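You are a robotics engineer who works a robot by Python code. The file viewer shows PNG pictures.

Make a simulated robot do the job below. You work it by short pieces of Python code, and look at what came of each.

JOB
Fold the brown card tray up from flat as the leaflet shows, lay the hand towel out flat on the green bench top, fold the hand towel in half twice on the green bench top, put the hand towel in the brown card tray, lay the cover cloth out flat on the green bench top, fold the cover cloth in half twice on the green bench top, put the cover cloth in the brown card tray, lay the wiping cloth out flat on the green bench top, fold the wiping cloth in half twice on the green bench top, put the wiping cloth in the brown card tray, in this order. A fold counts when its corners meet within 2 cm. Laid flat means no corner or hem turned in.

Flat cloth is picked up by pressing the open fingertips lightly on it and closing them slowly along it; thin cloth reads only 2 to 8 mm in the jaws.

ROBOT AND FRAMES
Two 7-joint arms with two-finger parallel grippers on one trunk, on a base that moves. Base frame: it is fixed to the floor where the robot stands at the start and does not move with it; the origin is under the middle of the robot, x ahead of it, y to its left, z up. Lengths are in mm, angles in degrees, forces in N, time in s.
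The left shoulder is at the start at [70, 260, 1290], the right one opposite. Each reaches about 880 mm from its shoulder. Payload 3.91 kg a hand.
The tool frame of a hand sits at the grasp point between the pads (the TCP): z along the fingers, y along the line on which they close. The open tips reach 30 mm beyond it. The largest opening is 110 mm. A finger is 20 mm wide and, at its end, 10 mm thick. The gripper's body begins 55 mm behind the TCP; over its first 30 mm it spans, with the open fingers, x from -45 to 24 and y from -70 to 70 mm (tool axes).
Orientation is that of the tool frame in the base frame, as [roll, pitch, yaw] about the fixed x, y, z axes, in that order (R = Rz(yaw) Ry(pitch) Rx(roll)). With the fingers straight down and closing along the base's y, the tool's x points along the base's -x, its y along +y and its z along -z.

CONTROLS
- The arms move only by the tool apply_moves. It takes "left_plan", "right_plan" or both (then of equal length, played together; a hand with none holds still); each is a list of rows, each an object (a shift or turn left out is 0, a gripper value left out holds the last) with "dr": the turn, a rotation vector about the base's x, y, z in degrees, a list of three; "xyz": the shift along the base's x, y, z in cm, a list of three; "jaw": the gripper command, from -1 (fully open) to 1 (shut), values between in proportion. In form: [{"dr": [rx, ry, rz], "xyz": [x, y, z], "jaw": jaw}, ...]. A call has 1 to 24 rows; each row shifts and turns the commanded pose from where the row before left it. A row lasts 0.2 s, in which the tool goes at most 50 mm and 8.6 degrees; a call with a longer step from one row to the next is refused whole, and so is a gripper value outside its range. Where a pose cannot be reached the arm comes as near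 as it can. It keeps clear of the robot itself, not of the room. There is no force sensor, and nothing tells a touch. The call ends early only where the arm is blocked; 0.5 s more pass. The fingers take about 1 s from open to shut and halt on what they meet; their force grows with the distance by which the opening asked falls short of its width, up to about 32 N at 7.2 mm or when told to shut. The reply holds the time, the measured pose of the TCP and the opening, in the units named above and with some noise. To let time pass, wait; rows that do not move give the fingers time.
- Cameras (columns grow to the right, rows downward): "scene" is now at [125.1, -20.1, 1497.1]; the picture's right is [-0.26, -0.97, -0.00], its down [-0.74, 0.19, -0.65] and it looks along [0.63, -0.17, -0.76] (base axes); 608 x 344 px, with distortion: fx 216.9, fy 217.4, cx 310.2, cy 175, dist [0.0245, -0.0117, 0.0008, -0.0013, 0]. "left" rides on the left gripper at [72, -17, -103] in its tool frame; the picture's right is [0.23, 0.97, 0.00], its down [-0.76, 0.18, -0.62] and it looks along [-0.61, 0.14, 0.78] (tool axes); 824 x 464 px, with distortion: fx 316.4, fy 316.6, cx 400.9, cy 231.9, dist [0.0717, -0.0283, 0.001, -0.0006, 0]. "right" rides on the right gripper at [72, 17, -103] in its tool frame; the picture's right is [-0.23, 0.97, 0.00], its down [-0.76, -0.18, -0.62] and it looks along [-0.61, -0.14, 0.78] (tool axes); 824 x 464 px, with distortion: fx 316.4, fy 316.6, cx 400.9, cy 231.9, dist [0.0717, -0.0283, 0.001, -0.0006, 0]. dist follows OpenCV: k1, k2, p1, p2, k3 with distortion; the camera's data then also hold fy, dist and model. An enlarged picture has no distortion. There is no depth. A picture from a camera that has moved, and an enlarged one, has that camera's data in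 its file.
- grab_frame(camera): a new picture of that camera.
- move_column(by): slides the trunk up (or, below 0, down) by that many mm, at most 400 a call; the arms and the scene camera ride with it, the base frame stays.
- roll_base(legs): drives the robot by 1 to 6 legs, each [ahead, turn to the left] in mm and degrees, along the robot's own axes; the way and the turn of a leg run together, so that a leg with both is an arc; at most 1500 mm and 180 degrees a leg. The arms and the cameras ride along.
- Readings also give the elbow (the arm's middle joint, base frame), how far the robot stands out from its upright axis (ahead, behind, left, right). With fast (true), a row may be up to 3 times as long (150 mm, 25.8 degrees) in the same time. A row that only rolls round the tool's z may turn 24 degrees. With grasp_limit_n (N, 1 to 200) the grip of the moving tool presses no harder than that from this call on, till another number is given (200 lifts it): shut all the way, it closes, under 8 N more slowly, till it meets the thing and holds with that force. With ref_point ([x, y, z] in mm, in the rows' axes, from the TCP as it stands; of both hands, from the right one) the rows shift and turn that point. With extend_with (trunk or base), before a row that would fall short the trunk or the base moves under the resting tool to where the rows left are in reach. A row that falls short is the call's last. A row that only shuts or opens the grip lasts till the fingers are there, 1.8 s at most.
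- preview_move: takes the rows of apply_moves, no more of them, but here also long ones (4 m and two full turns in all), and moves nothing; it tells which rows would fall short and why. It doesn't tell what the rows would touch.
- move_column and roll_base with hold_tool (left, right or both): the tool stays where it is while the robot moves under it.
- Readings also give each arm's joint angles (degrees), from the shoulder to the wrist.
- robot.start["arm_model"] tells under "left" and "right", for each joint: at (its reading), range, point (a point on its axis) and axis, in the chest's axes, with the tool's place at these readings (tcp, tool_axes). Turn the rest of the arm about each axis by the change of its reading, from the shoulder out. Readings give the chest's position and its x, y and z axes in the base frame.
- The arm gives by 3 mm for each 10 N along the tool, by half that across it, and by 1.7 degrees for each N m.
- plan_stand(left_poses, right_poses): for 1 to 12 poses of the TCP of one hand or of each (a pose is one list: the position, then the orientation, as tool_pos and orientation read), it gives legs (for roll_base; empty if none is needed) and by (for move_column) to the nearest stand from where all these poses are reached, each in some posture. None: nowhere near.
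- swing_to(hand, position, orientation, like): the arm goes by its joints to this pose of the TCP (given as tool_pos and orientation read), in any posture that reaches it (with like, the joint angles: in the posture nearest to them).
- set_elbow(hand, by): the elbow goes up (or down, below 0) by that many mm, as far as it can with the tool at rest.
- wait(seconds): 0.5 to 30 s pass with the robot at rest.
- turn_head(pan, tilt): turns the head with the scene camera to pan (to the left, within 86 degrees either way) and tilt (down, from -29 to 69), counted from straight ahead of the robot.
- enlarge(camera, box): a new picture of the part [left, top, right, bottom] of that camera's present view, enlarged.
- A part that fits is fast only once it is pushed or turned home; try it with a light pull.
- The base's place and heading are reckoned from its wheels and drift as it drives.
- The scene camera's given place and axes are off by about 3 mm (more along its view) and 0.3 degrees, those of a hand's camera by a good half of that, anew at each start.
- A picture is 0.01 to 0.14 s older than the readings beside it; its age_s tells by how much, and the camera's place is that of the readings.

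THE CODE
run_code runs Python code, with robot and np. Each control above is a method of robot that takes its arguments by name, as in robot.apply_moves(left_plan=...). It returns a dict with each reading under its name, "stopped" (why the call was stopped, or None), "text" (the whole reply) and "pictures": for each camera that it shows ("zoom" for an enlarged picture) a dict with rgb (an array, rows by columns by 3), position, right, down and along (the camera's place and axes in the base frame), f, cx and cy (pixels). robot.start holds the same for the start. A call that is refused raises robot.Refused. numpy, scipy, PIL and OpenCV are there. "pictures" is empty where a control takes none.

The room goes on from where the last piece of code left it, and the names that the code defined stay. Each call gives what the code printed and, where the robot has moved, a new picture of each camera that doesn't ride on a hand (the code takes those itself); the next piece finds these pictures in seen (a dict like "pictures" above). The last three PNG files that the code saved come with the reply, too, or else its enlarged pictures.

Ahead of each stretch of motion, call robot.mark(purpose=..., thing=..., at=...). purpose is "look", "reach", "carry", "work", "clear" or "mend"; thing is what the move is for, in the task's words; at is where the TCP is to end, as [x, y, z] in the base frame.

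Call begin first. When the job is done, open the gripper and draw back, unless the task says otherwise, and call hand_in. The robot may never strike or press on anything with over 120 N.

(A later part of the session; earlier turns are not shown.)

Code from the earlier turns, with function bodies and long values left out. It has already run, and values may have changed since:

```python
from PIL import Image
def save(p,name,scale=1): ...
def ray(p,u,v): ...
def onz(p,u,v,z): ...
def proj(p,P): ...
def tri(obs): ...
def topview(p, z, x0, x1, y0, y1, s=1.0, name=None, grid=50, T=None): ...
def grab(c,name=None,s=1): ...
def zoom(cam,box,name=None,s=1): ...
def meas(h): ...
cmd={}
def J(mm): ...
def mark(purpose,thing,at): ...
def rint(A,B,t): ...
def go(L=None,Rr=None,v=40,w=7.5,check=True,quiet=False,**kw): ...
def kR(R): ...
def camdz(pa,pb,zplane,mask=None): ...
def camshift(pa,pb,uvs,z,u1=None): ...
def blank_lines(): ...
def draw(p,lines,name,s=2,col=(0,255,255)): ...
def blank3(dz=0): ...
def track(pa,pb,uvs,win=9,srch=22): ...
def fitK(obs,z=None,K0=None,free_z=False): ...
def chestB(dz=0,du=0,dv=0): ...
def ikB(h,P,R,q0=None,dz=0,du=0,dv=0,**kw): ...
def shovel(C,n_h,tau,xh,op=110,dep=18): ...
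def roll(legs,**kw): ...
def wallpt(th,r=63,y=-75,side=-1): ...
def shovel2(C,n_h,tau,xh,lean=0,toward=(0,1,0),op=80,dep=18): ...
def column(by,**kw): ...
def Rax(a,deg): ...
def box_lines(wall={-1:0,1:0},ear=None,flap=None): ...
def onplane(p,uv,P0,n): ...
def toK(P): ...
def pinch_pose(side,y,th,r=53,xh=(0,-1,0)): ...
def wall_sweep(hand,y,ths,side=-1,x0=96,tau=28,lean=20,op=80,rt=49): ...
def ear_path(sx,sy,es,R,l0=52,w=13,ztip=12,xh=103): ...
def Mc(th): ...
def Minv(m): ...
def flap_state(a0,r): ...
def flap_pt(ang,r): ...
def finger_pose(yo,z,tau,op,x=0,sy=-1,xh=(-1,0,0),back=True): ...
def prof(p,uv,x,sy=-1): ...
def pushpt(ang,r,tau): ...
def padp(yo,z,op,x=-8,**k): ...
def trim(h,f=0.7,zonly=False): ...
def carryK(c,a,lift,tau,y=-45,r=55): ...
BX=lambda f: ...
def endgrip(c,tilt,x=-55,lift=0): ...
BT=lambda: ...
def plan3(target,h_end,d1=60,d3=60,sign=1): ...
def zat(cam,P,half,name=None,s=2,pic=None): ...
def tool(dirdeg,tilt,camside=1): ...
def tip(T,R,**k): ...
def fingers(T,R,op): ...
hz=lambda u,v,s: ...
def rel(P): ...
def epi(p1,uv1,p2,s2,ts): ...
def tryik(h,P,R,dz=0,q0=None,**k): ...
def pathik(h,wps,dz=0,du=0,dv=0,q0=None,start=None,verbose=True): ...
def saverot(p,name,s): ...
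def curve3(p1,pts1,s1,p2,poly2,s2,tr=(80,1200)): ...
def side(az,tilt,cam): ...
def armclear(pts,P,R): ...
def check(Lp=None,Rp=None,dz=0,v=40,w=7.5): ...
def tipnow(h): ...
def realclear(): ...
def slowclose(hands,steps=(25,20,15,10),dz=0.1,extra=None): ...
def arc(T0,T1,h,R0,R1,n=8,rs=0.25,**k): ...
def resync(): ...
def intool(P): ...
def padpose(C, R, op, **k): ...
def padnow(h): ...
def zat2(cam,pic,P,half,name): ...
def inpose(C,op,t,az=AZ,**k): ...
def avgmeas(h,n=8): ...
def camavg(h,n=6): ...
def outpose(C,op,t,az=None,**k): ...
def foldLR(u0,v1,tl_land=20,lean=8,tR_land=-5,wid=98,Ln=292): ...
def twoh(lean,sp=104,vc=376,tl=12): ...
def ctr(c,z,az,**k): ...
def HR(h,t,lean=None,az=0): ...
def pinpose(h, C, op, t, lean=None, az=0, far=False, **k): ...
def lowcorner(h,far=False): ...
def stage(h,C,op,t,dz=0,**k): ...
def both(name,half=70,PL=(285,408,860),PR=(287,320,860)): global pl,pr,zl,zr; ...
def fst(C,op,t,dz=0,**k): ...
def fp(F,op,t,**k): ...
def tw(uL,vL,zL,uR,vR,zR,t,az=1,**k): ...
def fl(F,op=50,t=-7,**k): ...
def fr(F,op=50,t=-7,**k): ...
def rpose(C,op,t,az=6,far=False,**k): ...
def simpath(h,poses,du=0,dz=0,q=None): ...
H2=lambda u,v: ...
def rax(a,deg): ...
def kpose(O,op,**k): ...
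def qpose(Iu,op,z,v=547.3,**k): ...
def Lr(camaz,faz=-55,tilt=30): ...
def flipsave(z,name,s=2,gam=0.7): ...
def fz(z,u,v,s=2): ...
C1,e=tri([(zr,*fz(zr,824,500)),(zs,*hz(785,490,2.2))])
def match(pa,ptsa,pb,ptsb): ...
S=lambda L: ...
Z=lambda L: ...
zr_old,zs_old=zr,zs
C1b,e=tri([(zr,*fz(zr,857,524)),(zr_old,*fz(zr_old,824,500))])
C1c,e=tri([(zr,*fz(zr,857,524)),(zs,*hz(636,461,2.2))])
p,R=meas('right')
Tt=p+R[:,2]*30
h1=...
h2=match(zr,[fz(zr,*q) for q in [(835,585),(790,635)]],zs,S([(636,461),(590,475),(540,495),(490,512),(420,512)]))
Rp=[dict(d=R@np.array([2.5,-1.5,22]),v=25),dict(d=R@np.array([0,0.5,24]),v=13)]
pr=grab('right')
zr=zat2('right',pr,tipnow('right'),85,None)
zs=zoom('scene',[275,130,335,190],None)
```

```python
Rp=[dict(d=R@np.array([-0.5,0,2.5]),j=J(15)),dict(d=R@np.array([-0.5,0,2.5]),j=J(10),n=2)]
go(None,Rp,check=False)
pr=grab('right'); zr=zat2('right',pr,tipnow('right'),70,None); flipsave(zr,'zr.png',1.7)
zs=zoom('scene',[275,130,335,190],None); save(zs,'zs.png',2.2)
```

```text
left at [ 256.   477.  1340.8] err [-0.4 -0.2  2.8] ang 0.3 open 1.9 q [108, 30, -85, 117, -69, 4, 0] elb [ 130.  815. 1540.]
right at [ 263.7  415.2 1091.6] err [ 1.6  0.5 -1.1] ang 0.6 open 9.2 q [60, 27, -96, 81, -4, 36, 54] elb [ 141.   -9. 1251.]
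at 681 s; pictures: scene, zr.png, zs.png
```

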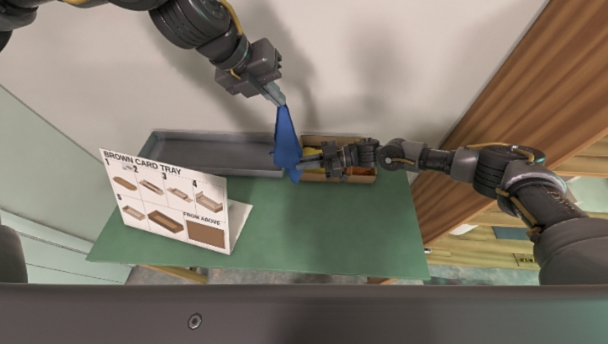

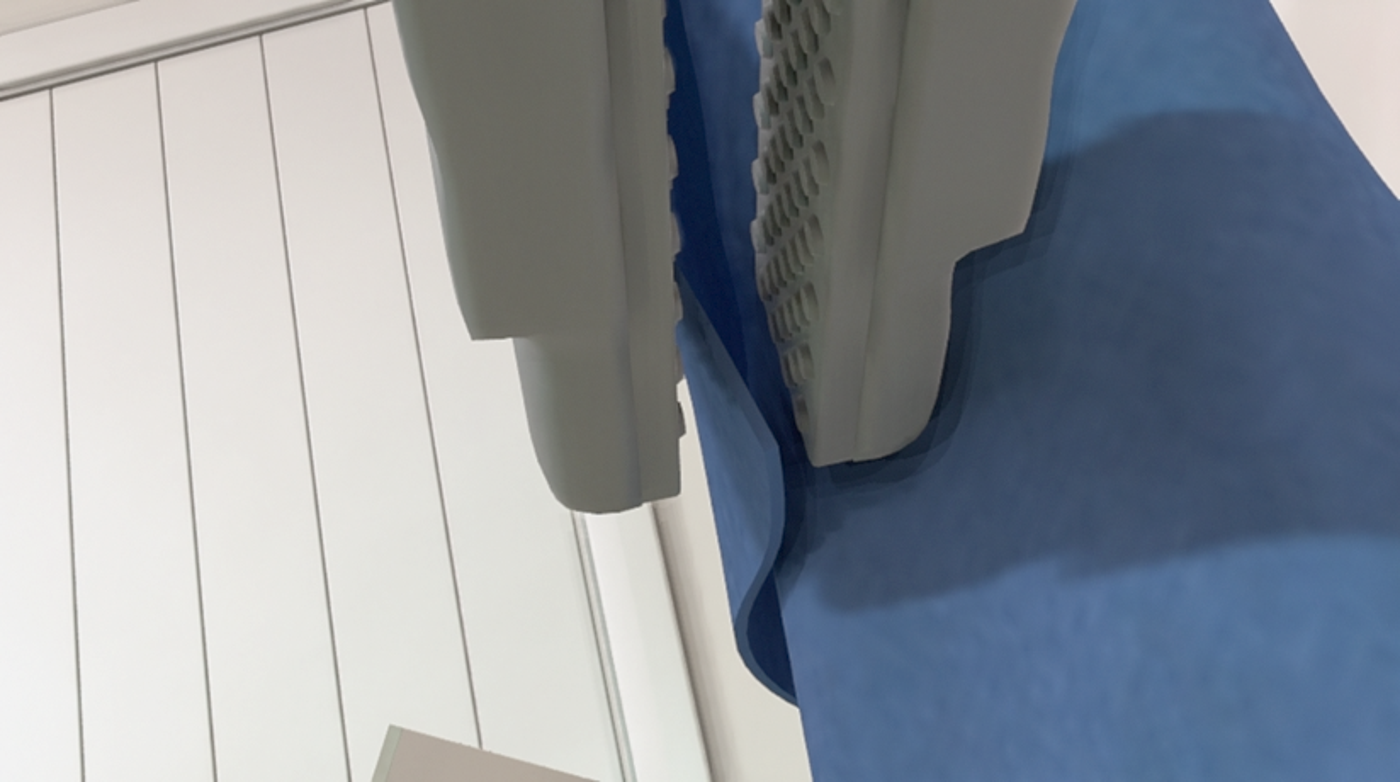

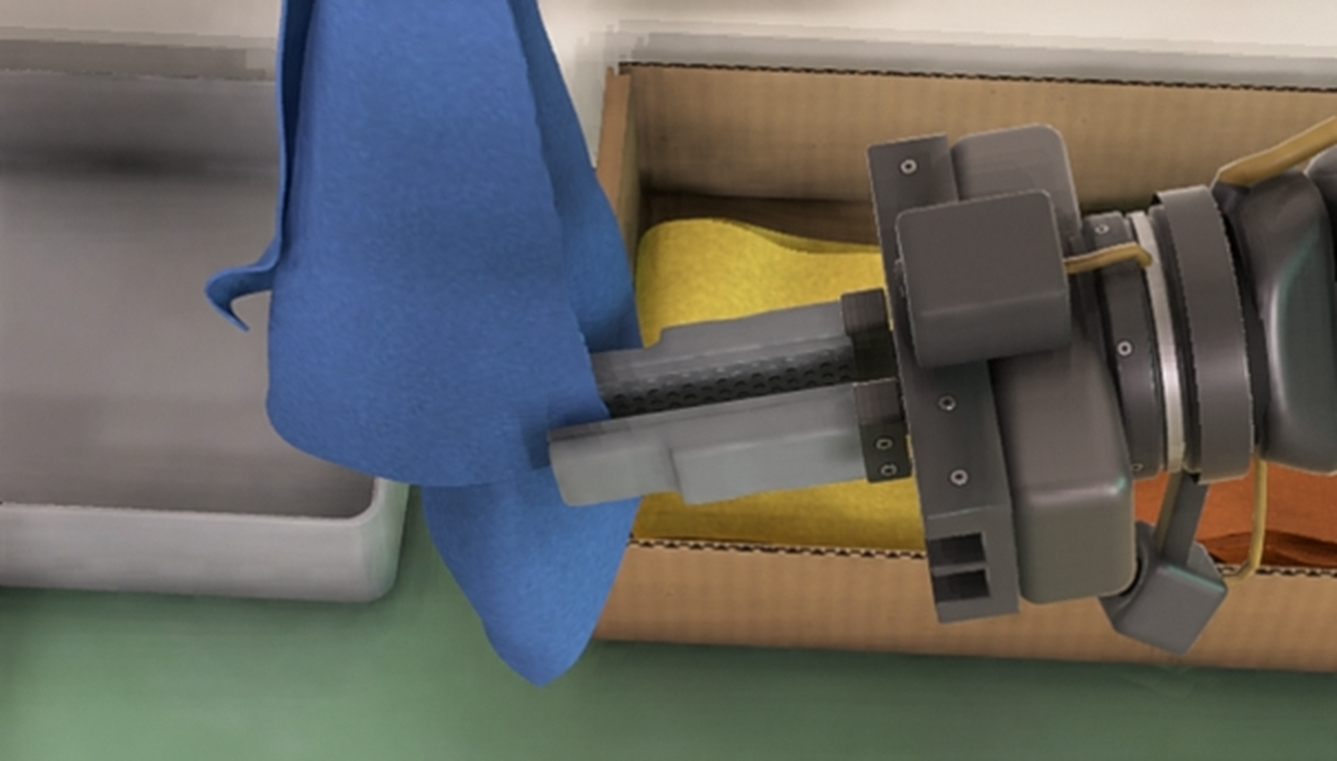

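```python
go(None,[dict(d=[0,0,0],j=1,n=3)],check=False)
TL0=tipnow('left'); TR0=tipnow('right'); print(TL0,TR0,np.linalg.norm(TL0-TR0))
RL0=cmd['left'][1].copy(); RR0=cmd['right'][1].copy()
TL1=np.array([170,452,1190.]); RLe=HR('left',-5,22); RRe=HR('right',-5,8)
Lp=[];Rp=[]
for s in np.linspace(0,1,11)[1:]:
    th=np.radians(5+85*s); TL=TL0+(TL1-TL0)*s; D=226-14*min(1,s*2.5)
    TR=TL+np.array([-6*(1-s)-14*np.sin(np.pi*s),-D*np.sin(th),-D*np.cos(th)])
    Lp.append(tip(TL,rint(RL0,RLe,s),w=10)); Rp.append(tip(TR,rint(RR0,RRe,s),w=8.4))
check(Lp,Rp)
```

```text
left at [ 255.9  477.  1340.7] err [-0.5 -0.3  2.7] ang 0.3 open 1.9 q [108, 30, -85, 117, -69, 4, 0] elb [ 130.  815. 1540.]
right at [ 263.8  415.4 1091.7] err [ 1.6  0.7 -1. ] ang 0.5 open 1.6 q [61, 26, -99, 81, -2, 36, 56] elb [ 143.   -8. 1260.]
[ 265.  465. 1312.] [ 258.   444.1 1088.5] 224.5540404206542
left rows 10 err 0 margin 17 leaf 164 shelf 629 bodyz 1254 q [101, 26, -99, 120, -59, 11, 94] elb [ 152.  794. 1496.]
right rows 10 err 0 margin 14 leaf 229 shelf 43 bodyz 1025 q [107, 31, -102, 126, -70, 13, 98] elb [ 168.  -34. 1523.]
every row is in reach
at 682 s; pictures: scene
```

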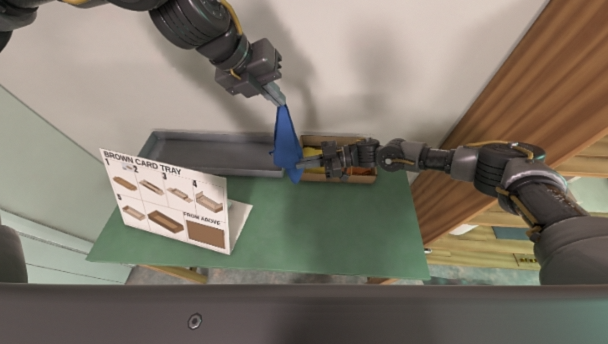

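```python
Lp=[];Rp=[]
for s in np.linspace(0,1,13)[1:]:
    th=np.radians(5+85*s); TL=TL0+(TL1-TL0)*s+np.array([-22,28,0])*np.sin(np.pi*s); D=225-13*min(1,s*2.5)
    TR=TL+np.array([-6*(1-s)-14*np.sin(np.pi*s),-D*np.sin(th),-D*np.cos(th)])
    Lp.append(tip(TL,rint(RL0,RLe,s),w=8.4)); Rp.append(tip(TR,rint(RR0,RRe,s),w=8.4))
check(Lp,Rp)
```

```text
left rows 12 err 0 margin 17 leaf 164 shelf 631 bodyz 1254 q [101, 26, -100, 120, -58, 11, 94] elb [ 152.  794. 1498.]
right rows 12 err 0 margin 14 leaf 216 shelf 49 bodyz 1023 q [107, 31, -103, 126, -70, 13, 98] elb [ 167.  -34. 1524.]
every row is in reach
at 682 s; pictures: scene
```

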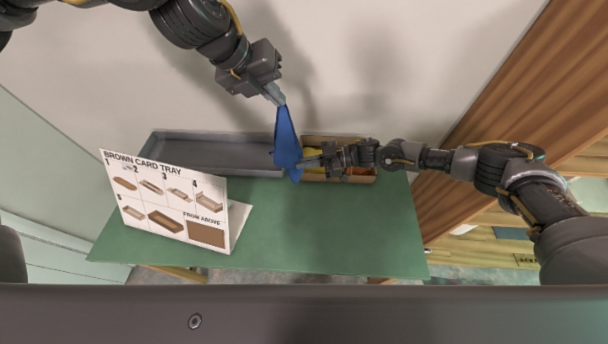

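```python
mark('work','wiping cloth',(172,236,1220))
go(Lp,Rp); realclear()
ps=grab('scene','s.png',2)
zs=zoom('scene',[240,100,420,240],'zs.png',2.0)
```

```text
left at [ 170.7  465.1 1217.4] err [-1.9  1.9 -0.3] ang 0.3 open 1.9 q [97, 26, -92, 120, -66, 10, 93] elb [ 155.  794. 1469.]
right at [ 172.9  236.8 1220.5] err [0.3 0.9 0.9] ang 0.6 open 1.6 q [112, 30, -110, 126, -63, 14, 99] elb [ 162.  -29. 1549.]
left leaf/shelf/bodyz [ 163.  633. 1253.]
right leaf/shelf/bodyz [ 397.  104. 1266.]
at 686 s; pictures: scene, s.png, zs.png
```

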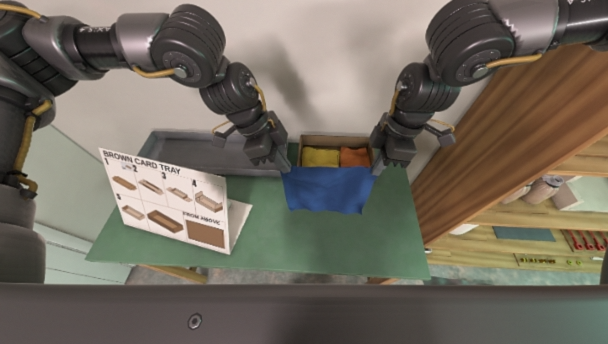

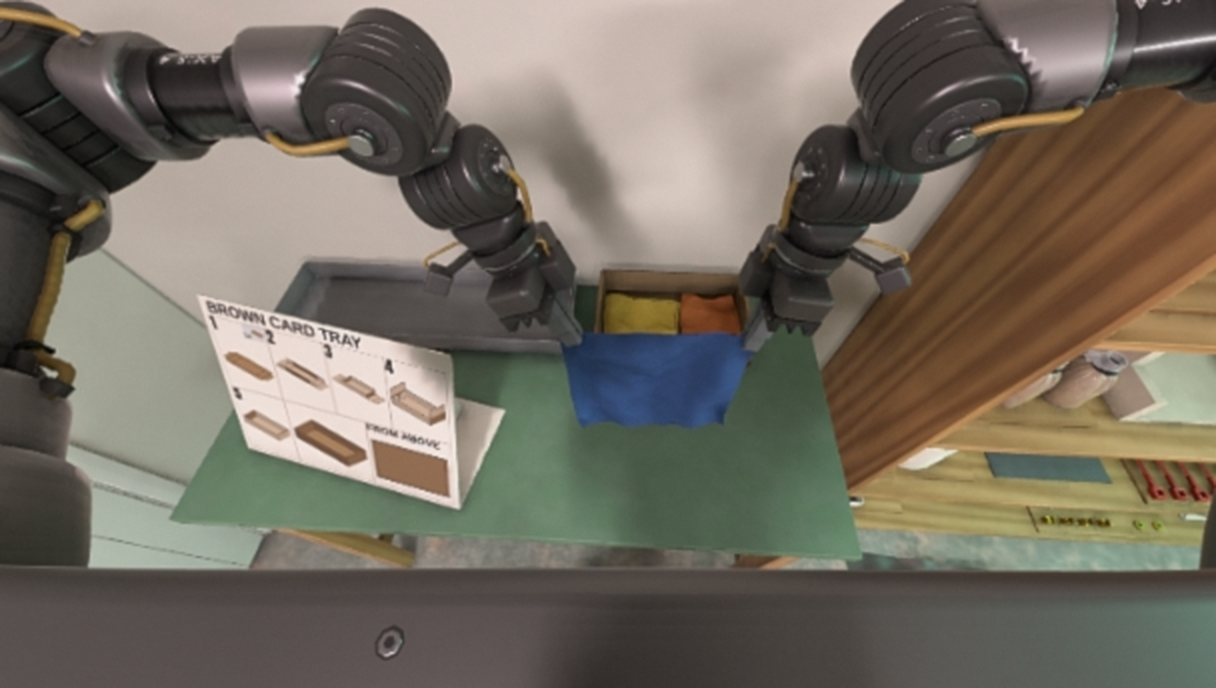

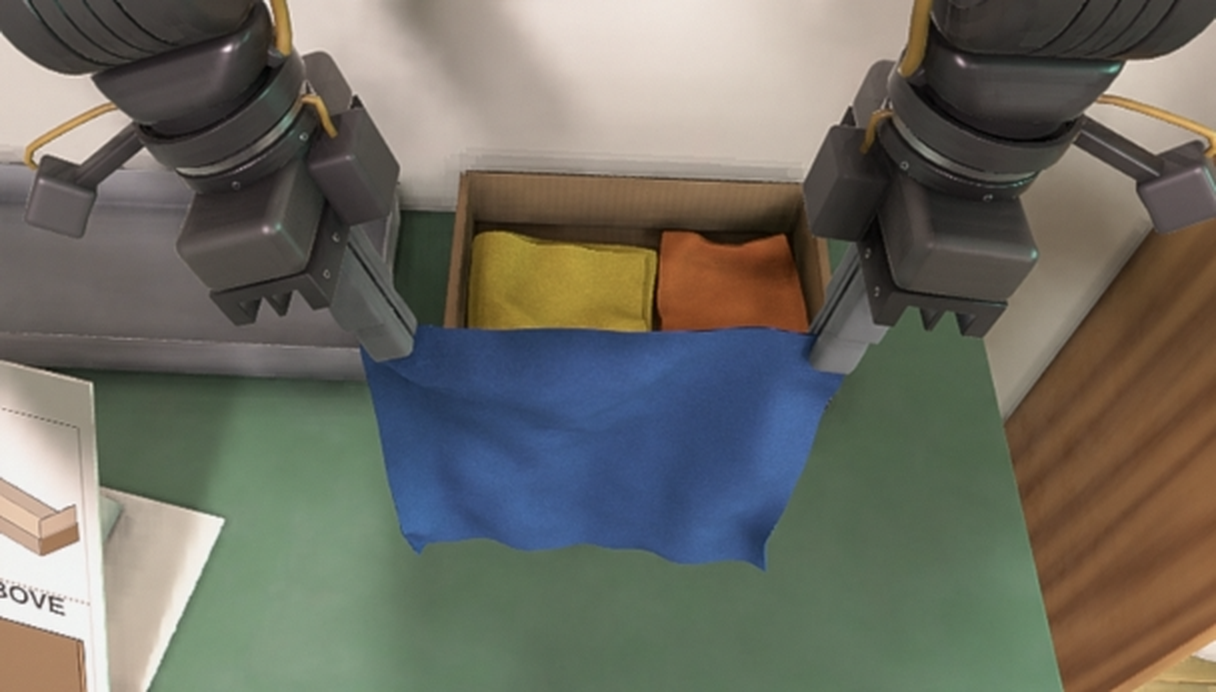

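```python
def onu(p,a,b,u):
    o,d=ray(p,a,b); return o+d*(u-o[0])/d[0]
for q in [(420,552),(765,568),(600,546),(600,330)]: print(onu(zs,*hz(*q,2),170).round())
a=topview(ps,852.8,-60,420,0,700,s=1.6,grid=50,name='t.png')
def lay2(u,z,t,lL,lR,aL=0,aR=0,vL=452,vR=238,**k):
    return tip((u,vL,z),HR('left',t,lL,aL),**k),tip((u,vR,z),HR('right',t,lR,aR),**k)
W=[lay2(70,1140,-22,22,8,v=28),lay2(-25,1100,-36,22,8,v=25),lay2(-25,965,-30,20,8,v=30),lay2(85,897,-20,16,6,v=28),lay2(240,868,-10,12,4,12,v=28),lay2(292,857.5,-6,10,3,22,v=18)]
Lp=[w[0] for w in W]; Rp=[w[1] for w in W]
check(Lp,Rp)
simpath('left',Lp); simpath('right',Rp)
```

```text
[170. 458. 933.]
[170. 218. 929.]
[170. 334. 955.]
[ 170.  352. 1206.]
left rows 27 err 0 margin 16 leaf 39 shelf 611 bodyz 929 q [63, 4, -98, 49, -58, -4, 62] elb [ 144.  650. 1252.]
right rows 27 err 0 margin 9 leaf 366 shelf 96 bodyz 933 q [66, 12, -106, 55, -62, -1, 46] elb [ 175.   86. 1272.]
every row is in reach
[  70.  452. 1140.] err 0 margin 19 leaf 126 shelf 634 bodyz 1180 [91, 25, -98, 125, -59, 16, 95] elb [ 158.  791. 1430.]
[ -25.  452. 1100.] err 0 margin 16 leaf 136 shelf 642 bodyz 1117 [80, 23, -101, 128, -58, 16, 95] elb [ 157.  778. 1364.]
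[-25. 452. 965.] err 0 margin 24 leaf 82 shelf 644 bodyz 993 [64, 22, -105, 115, -60, -1, 80] elb [ 127.  767. 1265.]
[ 85. 452. 897.] err 0 margin 23 leaf 40 shelf 623 bodyz 944 [63, 17, -104, 93, -61, -3, 66] elb [ 131.  739. 1253.]
[240. 452. 868.] err 0 margin 24 leaf 47 shelf 615 bodyz 933 [63, 9, -99, 63, -60, -3, 59] elb [ 143.  685. 1254.]
[292. 452. 858.] err 0 margin 24 leaf 51 shelf 611 bodyz 929 [62, 4, -95, 48, -60, -6, 60] elb [ 142.  650. 1247.]
[  70.  238. 1140.] err 0 margin 13 leaf 368 shelf 95 bodyz 1189 [100, 31, -108, 131, -63, 18, 102] elb [ 176.  -31. 1479.]
[ -25.  238. 1100.] err 0 margin 9 leaf 371 shelf 101 bodyz 1124 [86, 30, -107, 135, -61, 17, 105] elb [ 181.  -25. 1400.]
[-25. 238. 965.] err 0 margin 20 leaf 372 shelf 113 bodyz 1000 [68, 28, -110, 122, -64, -3, 90] elb [ 156.  -18. 1290.]
[ 85. 238. 897.] err 0 margin 20 leaf 369 shelf 130 bodyz 950 [65, 25, -108, 100, -64, -6, 74] elb [ 156.   -0. 1274.]
[240. 238. 868.] err 0 margin 20 leaf 371 shelf 180 bodyz 938 [66, 17, -105, 69, -64, -3, 54] elb [ 171.   53. 1275.]
[292. 238. 858.] err 0 margin 20 leaf 378 shelf 211 bodyz 933 [65, 12, -102, 54, -64, -3, 44] elb [ 172.   85. 1266.]
at 687 s; pictures: scene, t.png
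```

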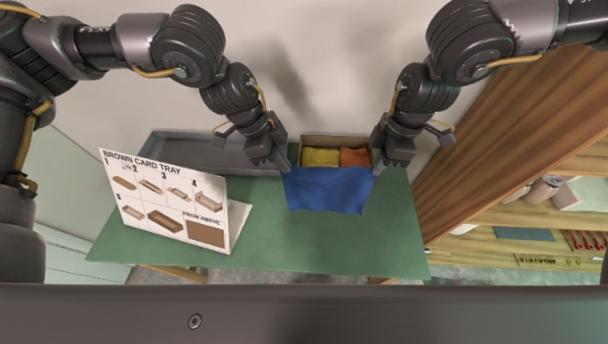

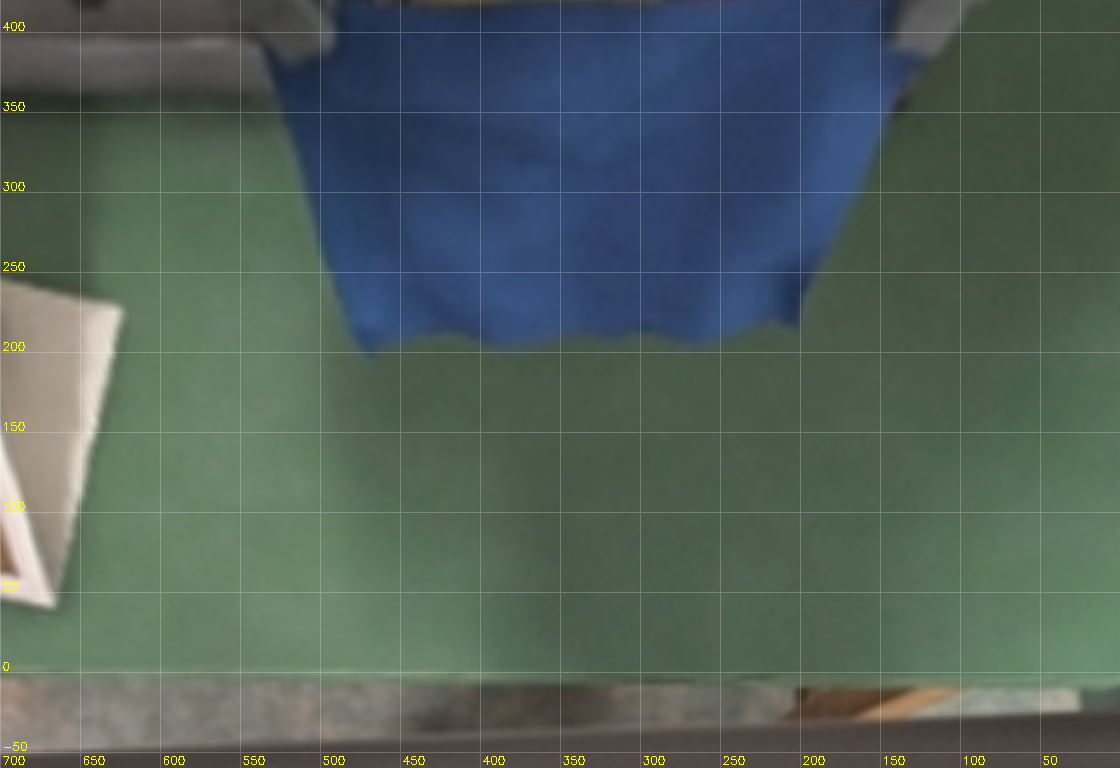

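```python
mark('carry','wiping cloth',(-10,238,990))
W=[lay2(70,1148,-22,22,8,v=28),lay2(-28,1110,-37,22,8,v=24),lay2(-30,1060,-35,21,8,v=25),lay2(-25,965,-30,20,8,v=32)]
Lp=[w[0] for w in W]; Rp=[w[1] for w in W]
go(Lp,Rp); realclear()
ps=grab('scene','s.png',2)
pl=grab('left'); pr=grab('right'); Image.fromarray(np.hstack([pl['rgb'],pr['rgb']])).save('b.png')
```

```text
left at [-13.2 460.2 988.9] err [-3.2 -0.6 -0.5] ang 0.5 open 1.9 q [65, 21, -107, 115, -59, 0, 80] elb [ 131.  763. 1272.]
right at [-11.2 234.8 989.2] err [-1.2  0.5 -1.5] ang 0.1 open 1.6 q [75, 25, -122, 122, -53, -2, 91] elb [ 176.   -2. 1326.]
left leaf/shelf/bodyz [ 84. 643. 992.]
right leaf/shelf/bodyz [371. 126. 998.]
at 691 s; pictures: scene, s.png, b.png
```

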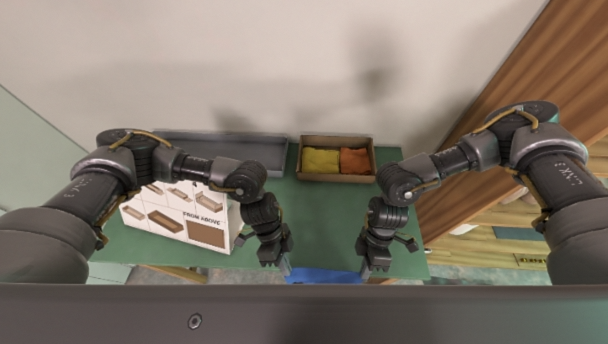

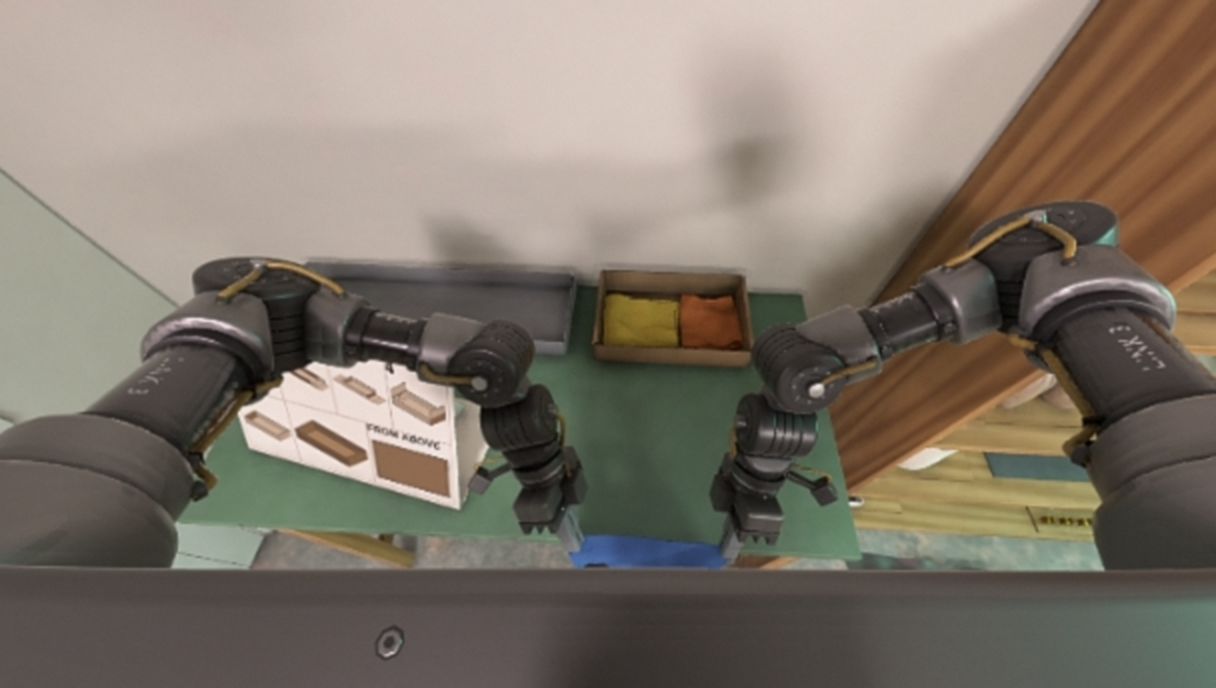

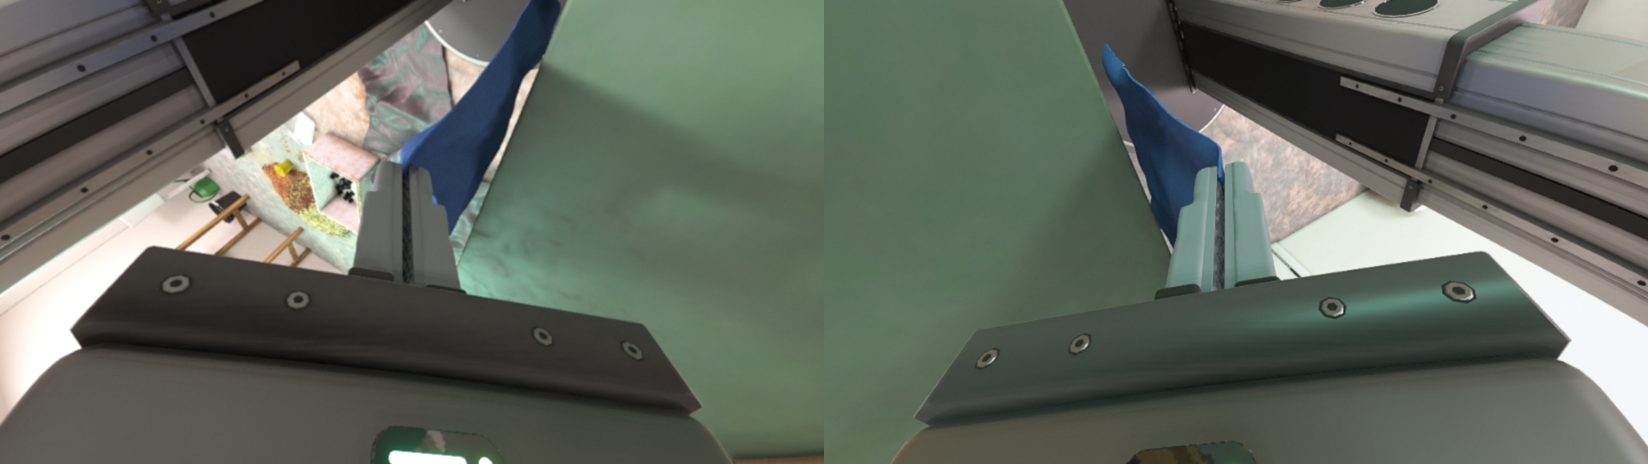

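```python
mark('work','wiping cloth',(290,235,888))
W=[lay2(85,897,-20,16,6,vR=236,v=30),lay2(235,868,-12,12,4,12,vR=236,v=30),lay2(283,858.5,-10,10,3,22,vR=236,v=16)]
Lp=[w[0] for w in W]; Rp=[w[1] for w in W]
go(Lp,Rp); realclear()
ps=grab('scene'); zs=zoom('scene',[255,165,405,285],'zs.png',2.0)
both('b.png',90,tipnow('left'),tipnow('right'));
```

```text
left at [283.1 460.4 889.4] err [-2.8  1.7  1.8] ang 0.4 open 1.9 q [66, 4, -109, 51, -54, 7, 68] elb [ 154.  646. 1267.]
right at [289.2 236.2 888.4] err [1.  1.7 0.4] ang 0.2 open 1.6 q [73, 8, -126, 57, -51, 15, 58] elb [ 189.  106. 1300.]
left leaf/shelf/bodyz [ 66. 616. 926.]
right leaf/shelf/bodyz [370. 232. 929.]
at 695 s; pictures: scene, zs.png, b.png
```

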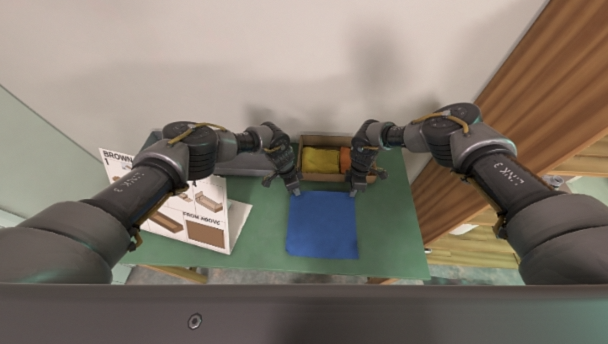

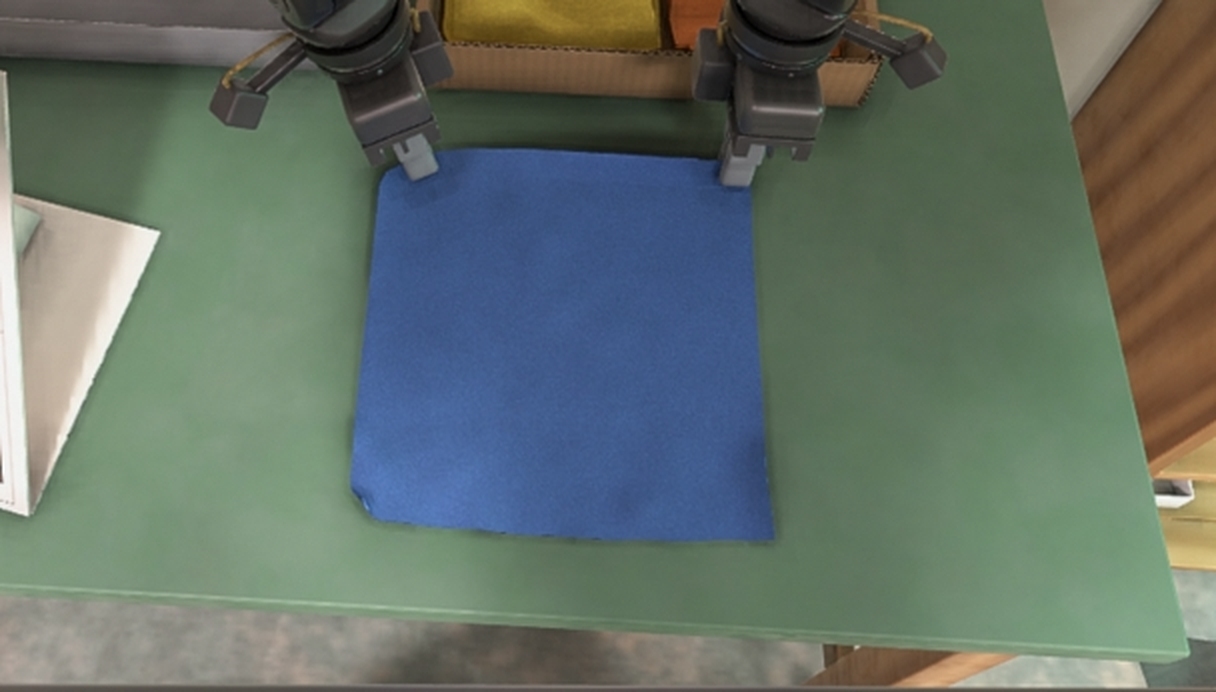

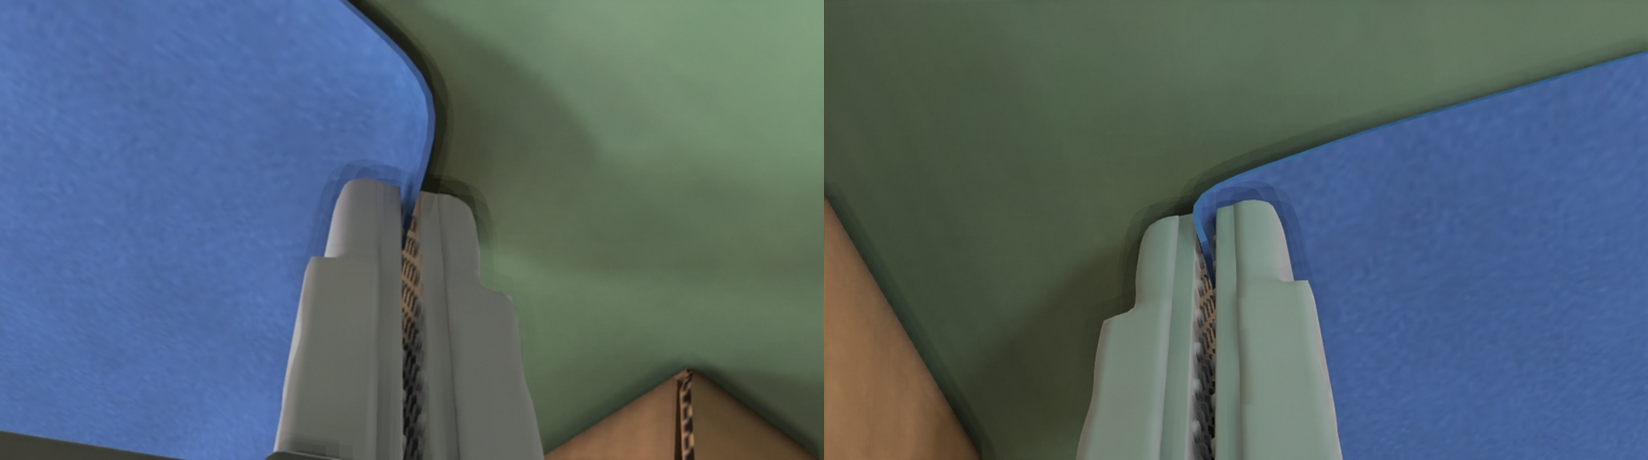

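```python
mark('clear','wiping cloth',(300,240,935))
dL=np.array([np.cos(np.radians(30)),np.sin(np.radians(30)),0]); dR=np.array([1.,0,0])
Lp=[dict(d=dL*8+[0,0,-1],j=J(18),n=2),dict(d=dL*12+[0,0,-1],n=2),dict(d=dL*4+[0,0,14]),dict(d=[-10,0,40])]
Rp=[dict(d=dR*8+[0,0,-1],j=J(18),n=2),dict(d=dR*12+[0,0,-1],n=2),dict(d=dR*4+[0,0,14]),dict(d=[-10,0,40])]
check(Lp,Rp)
go(Lp,Rp)
ps=grab('scene'); zs=zoom('scene',[255,165,405,285],'zs.png',2.0)
c=proj(ps,[(55,468,855)])[0]; zc=zoom('scene',[c[0]-20,c[1]-14,c[0]+20,c[1]+14],'zc.png',2.0)
both('b.png',110,(285,455,852),(285,235,852));
```

```text
left rows 7 err 0 margin 20 leaf 64 shelf 616 bodyz 923 q [68, 8, -97, 56, -64, 1, 66] elb [ 159.  675. 1286.]
right rows 7 err 0 margin 16 leaf 370 shelf 207 bodyz 927 q [72, 13, -106, 58, -68, 5, 49] elb [ 190.   83. 1308.]
every row is in reach
left at [296.1 472.7 941.3] err [-0.6  2.   1.7] ang 0.3 open 17.8 q [71, 8, -105, 58, -60, 6, 70] elb [ 166.  677. 1302.]
right at [304.3 234.7 939.1] err [ 2.1  0.2 -0.9] ang 0.2 open 17.4 q [77, 11, -120, 61, -58, 14, 57] elb [ 198.   92. 1334.]
at 697 s; pictures: scene, zs.png, zc.png, b.png
```

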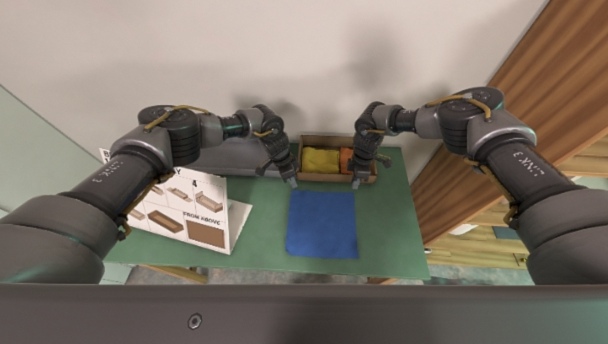

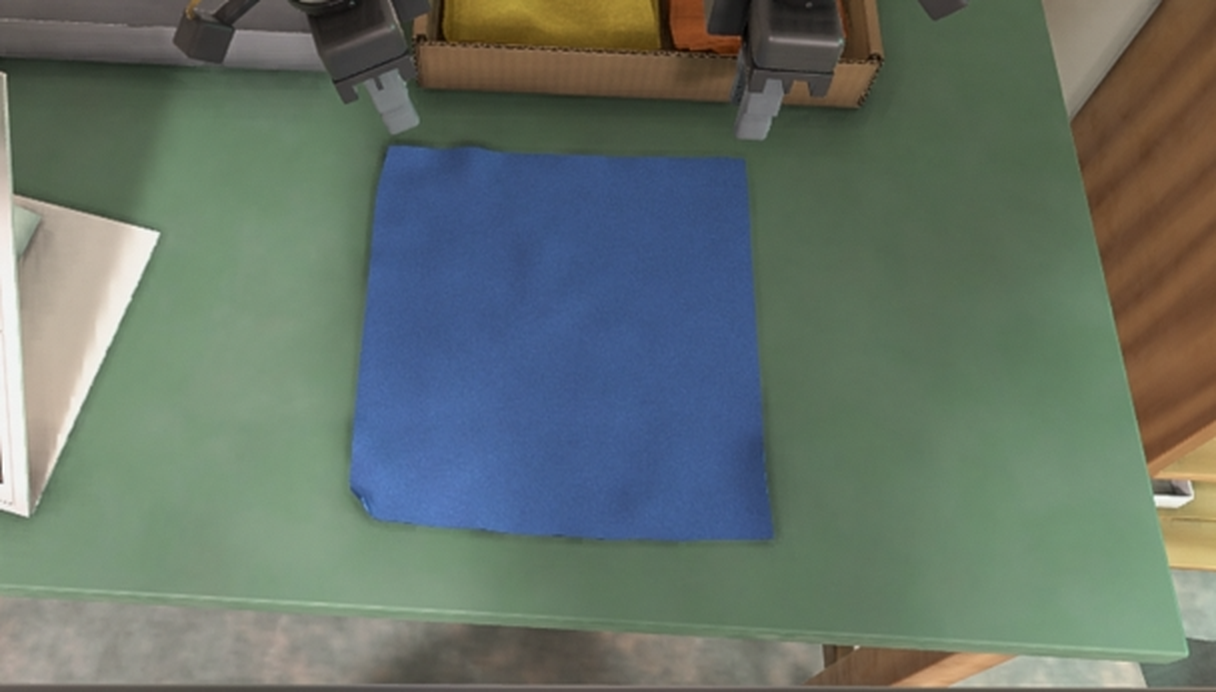

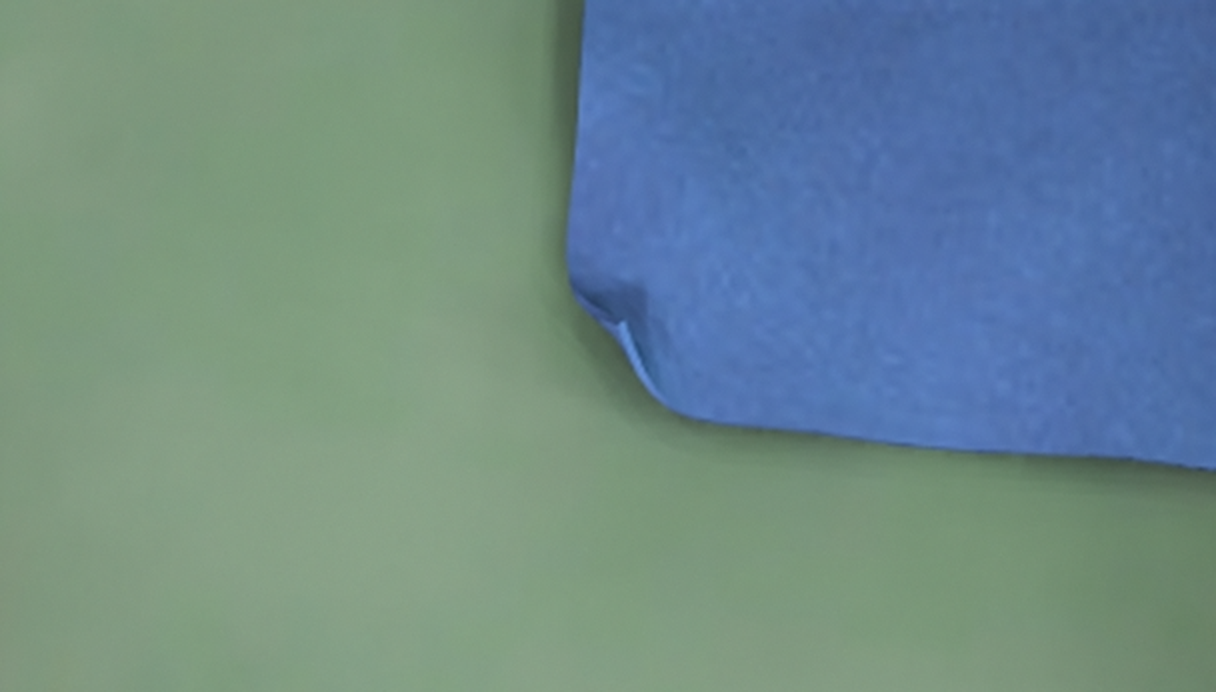

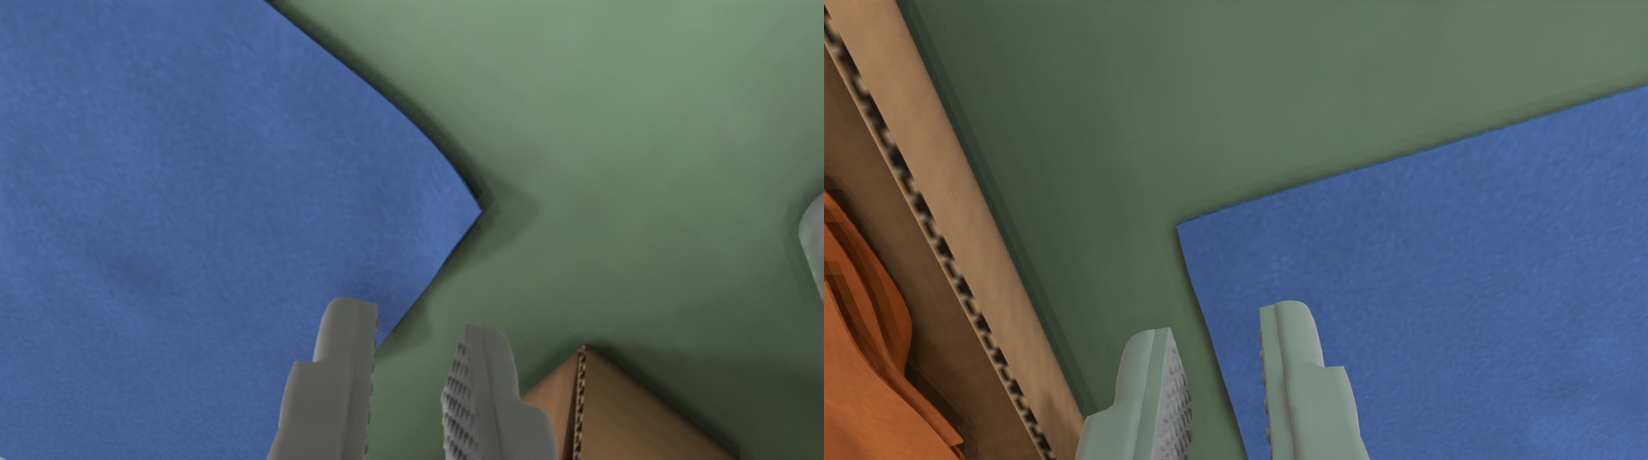

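```python
for n_,q in dict(FL=(388,146),FR=(745,158),NR=(773,539)).items(): print(n_,onz(zs,*hz(*q,2),854).round(1))
for q in [(568,275),(680,413),(622,322),(580,100),(900,443)]: print(q,onz(zc,*hz(*q,2),854).round(1),onz(zc,*hz(*q,2),870).round(1))
print(proj(pl,[(55,468,860)]))
save(pl,'l.png',1.4)
```

```text
FL [298.3 474.5 854. ]
FR [299.4 224.7 854. ]
NR [ 44.9 224.9 854. ]
(568, 275) [ 64.7 476.5 854. ] [ 60.7 474.5 870. ]
(680, 413) [ 46.8 459.  854. ] [ 43.2 457.4 870. ]
(622, 322) [ 58.7 468.3 854. ] [ 54.8 466.5 870. ]
(580, 100) [ 89.1 477.3 854. ] [ 84.6 475.3 870. ]
(900, 443) [ 44.1 428.3 854. ] [ 40.6 427.4 870. ]
[[  66.3 -105. ]]
at 697 s; pictures: l.png
```

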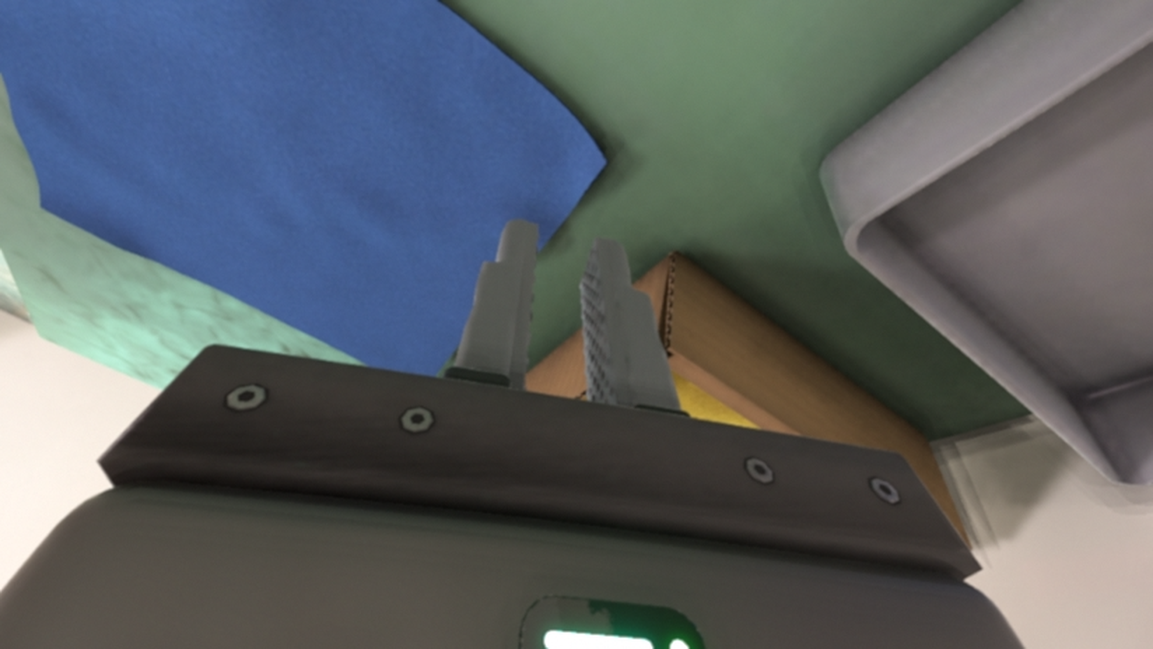

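```python
dO=np.array([-.7071,.7071,0]); M=np.array([56,467.5,0])
def ear(I,op,t,z,**k):
    R=side(-45,t,1); yh=R[:,1]*np.sign(R[:,1]@dO); k.setdefault('j',J(op))
    return tip(M+dO*I+[0,0,z]+yh*op/2,R,**k)
Lp=[ear(-24,4,-5,885,v=45,w=8.4),ear(-24,4,-5,860),ear(-24,4,-5,851.2)]
check(Lp+[ear(-24,26,-5,851.2)],None)
```

```text
left rows 12 err 0 margin 14 leaf 72 shelf 571 bodyz 930 q [61, 4, -116, 95, -69, -27, 45] elb [ 136.  652. 1239.]
every row is in reach
at 697 s; pictures: scene
```

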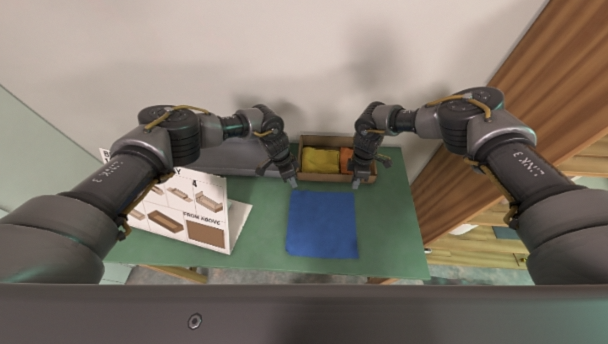

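```python
mark('work','wiping cloth',(72,452,881))
go(Lp,None); realclear()
pl=grab('left'); zl=zat2('left',pl,(60,464,855),80,None); save(zl,'zl.png',1.5)
```

```text
left at [ 70.7 450.8 882.9] err [-2.7  0.7  1.6] ang 0.4 open 3.4 q [68, -1, -126, 95, -61, -22, 50] elb [ 155.  626. 1270.]
right at [304.6 234.9 939.5] err [ 2.3  0.4 -0.5] ang 0.2 open 17.4 q [77, 11, -120, 61, -58, 14, 56] elb [ 195.   89. 1333.]
left leaf/shelf/bodyz [ 96. 573. 931.]
right leaf/shelf/bodyz [370. 216. 980.]
at 700 s; pictures: scene, zl.png
```

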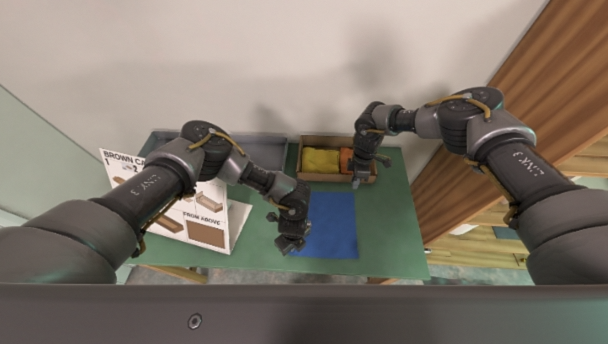

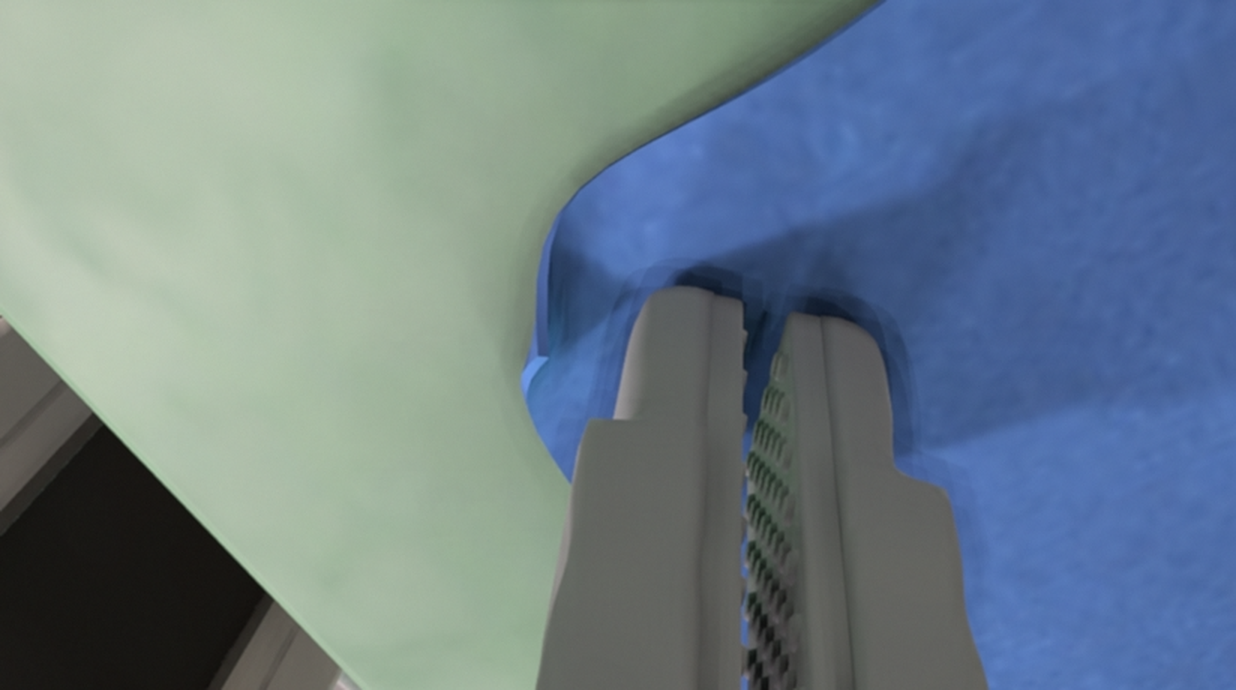

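```python
Lp=[ear(-24,o,-5,851.6) for o in (9,14,19,24)]+[ear(-24,27,-3,851.6),ear(-24,27,1.0,851.0,n=2),dict(d=[0,0,0],n=4)]
go(Lp,None,check=False)
pl=grab('left'); zl=zat2('left',pl,(60,464,855),80,None); save(zl,'zl.png',1.5)
```

```text
left at [ 62.7 461.1 881.8] err [-0.4  0.6  1. ] ang 0.2 open 26.4 q [67, 3, -126, 102, -56, -31, 49] elb [ 149.  649. 1266.]
right at [304.4 235.1 939.3] err [ 2.2  0.7 -0.7] ang 0.2 open 17.4 q [77, 11, -120, 61, -58, 14, 56] elb [ 195.   89. 1333.]
at 702 s; pictures: scene, zl.png
```

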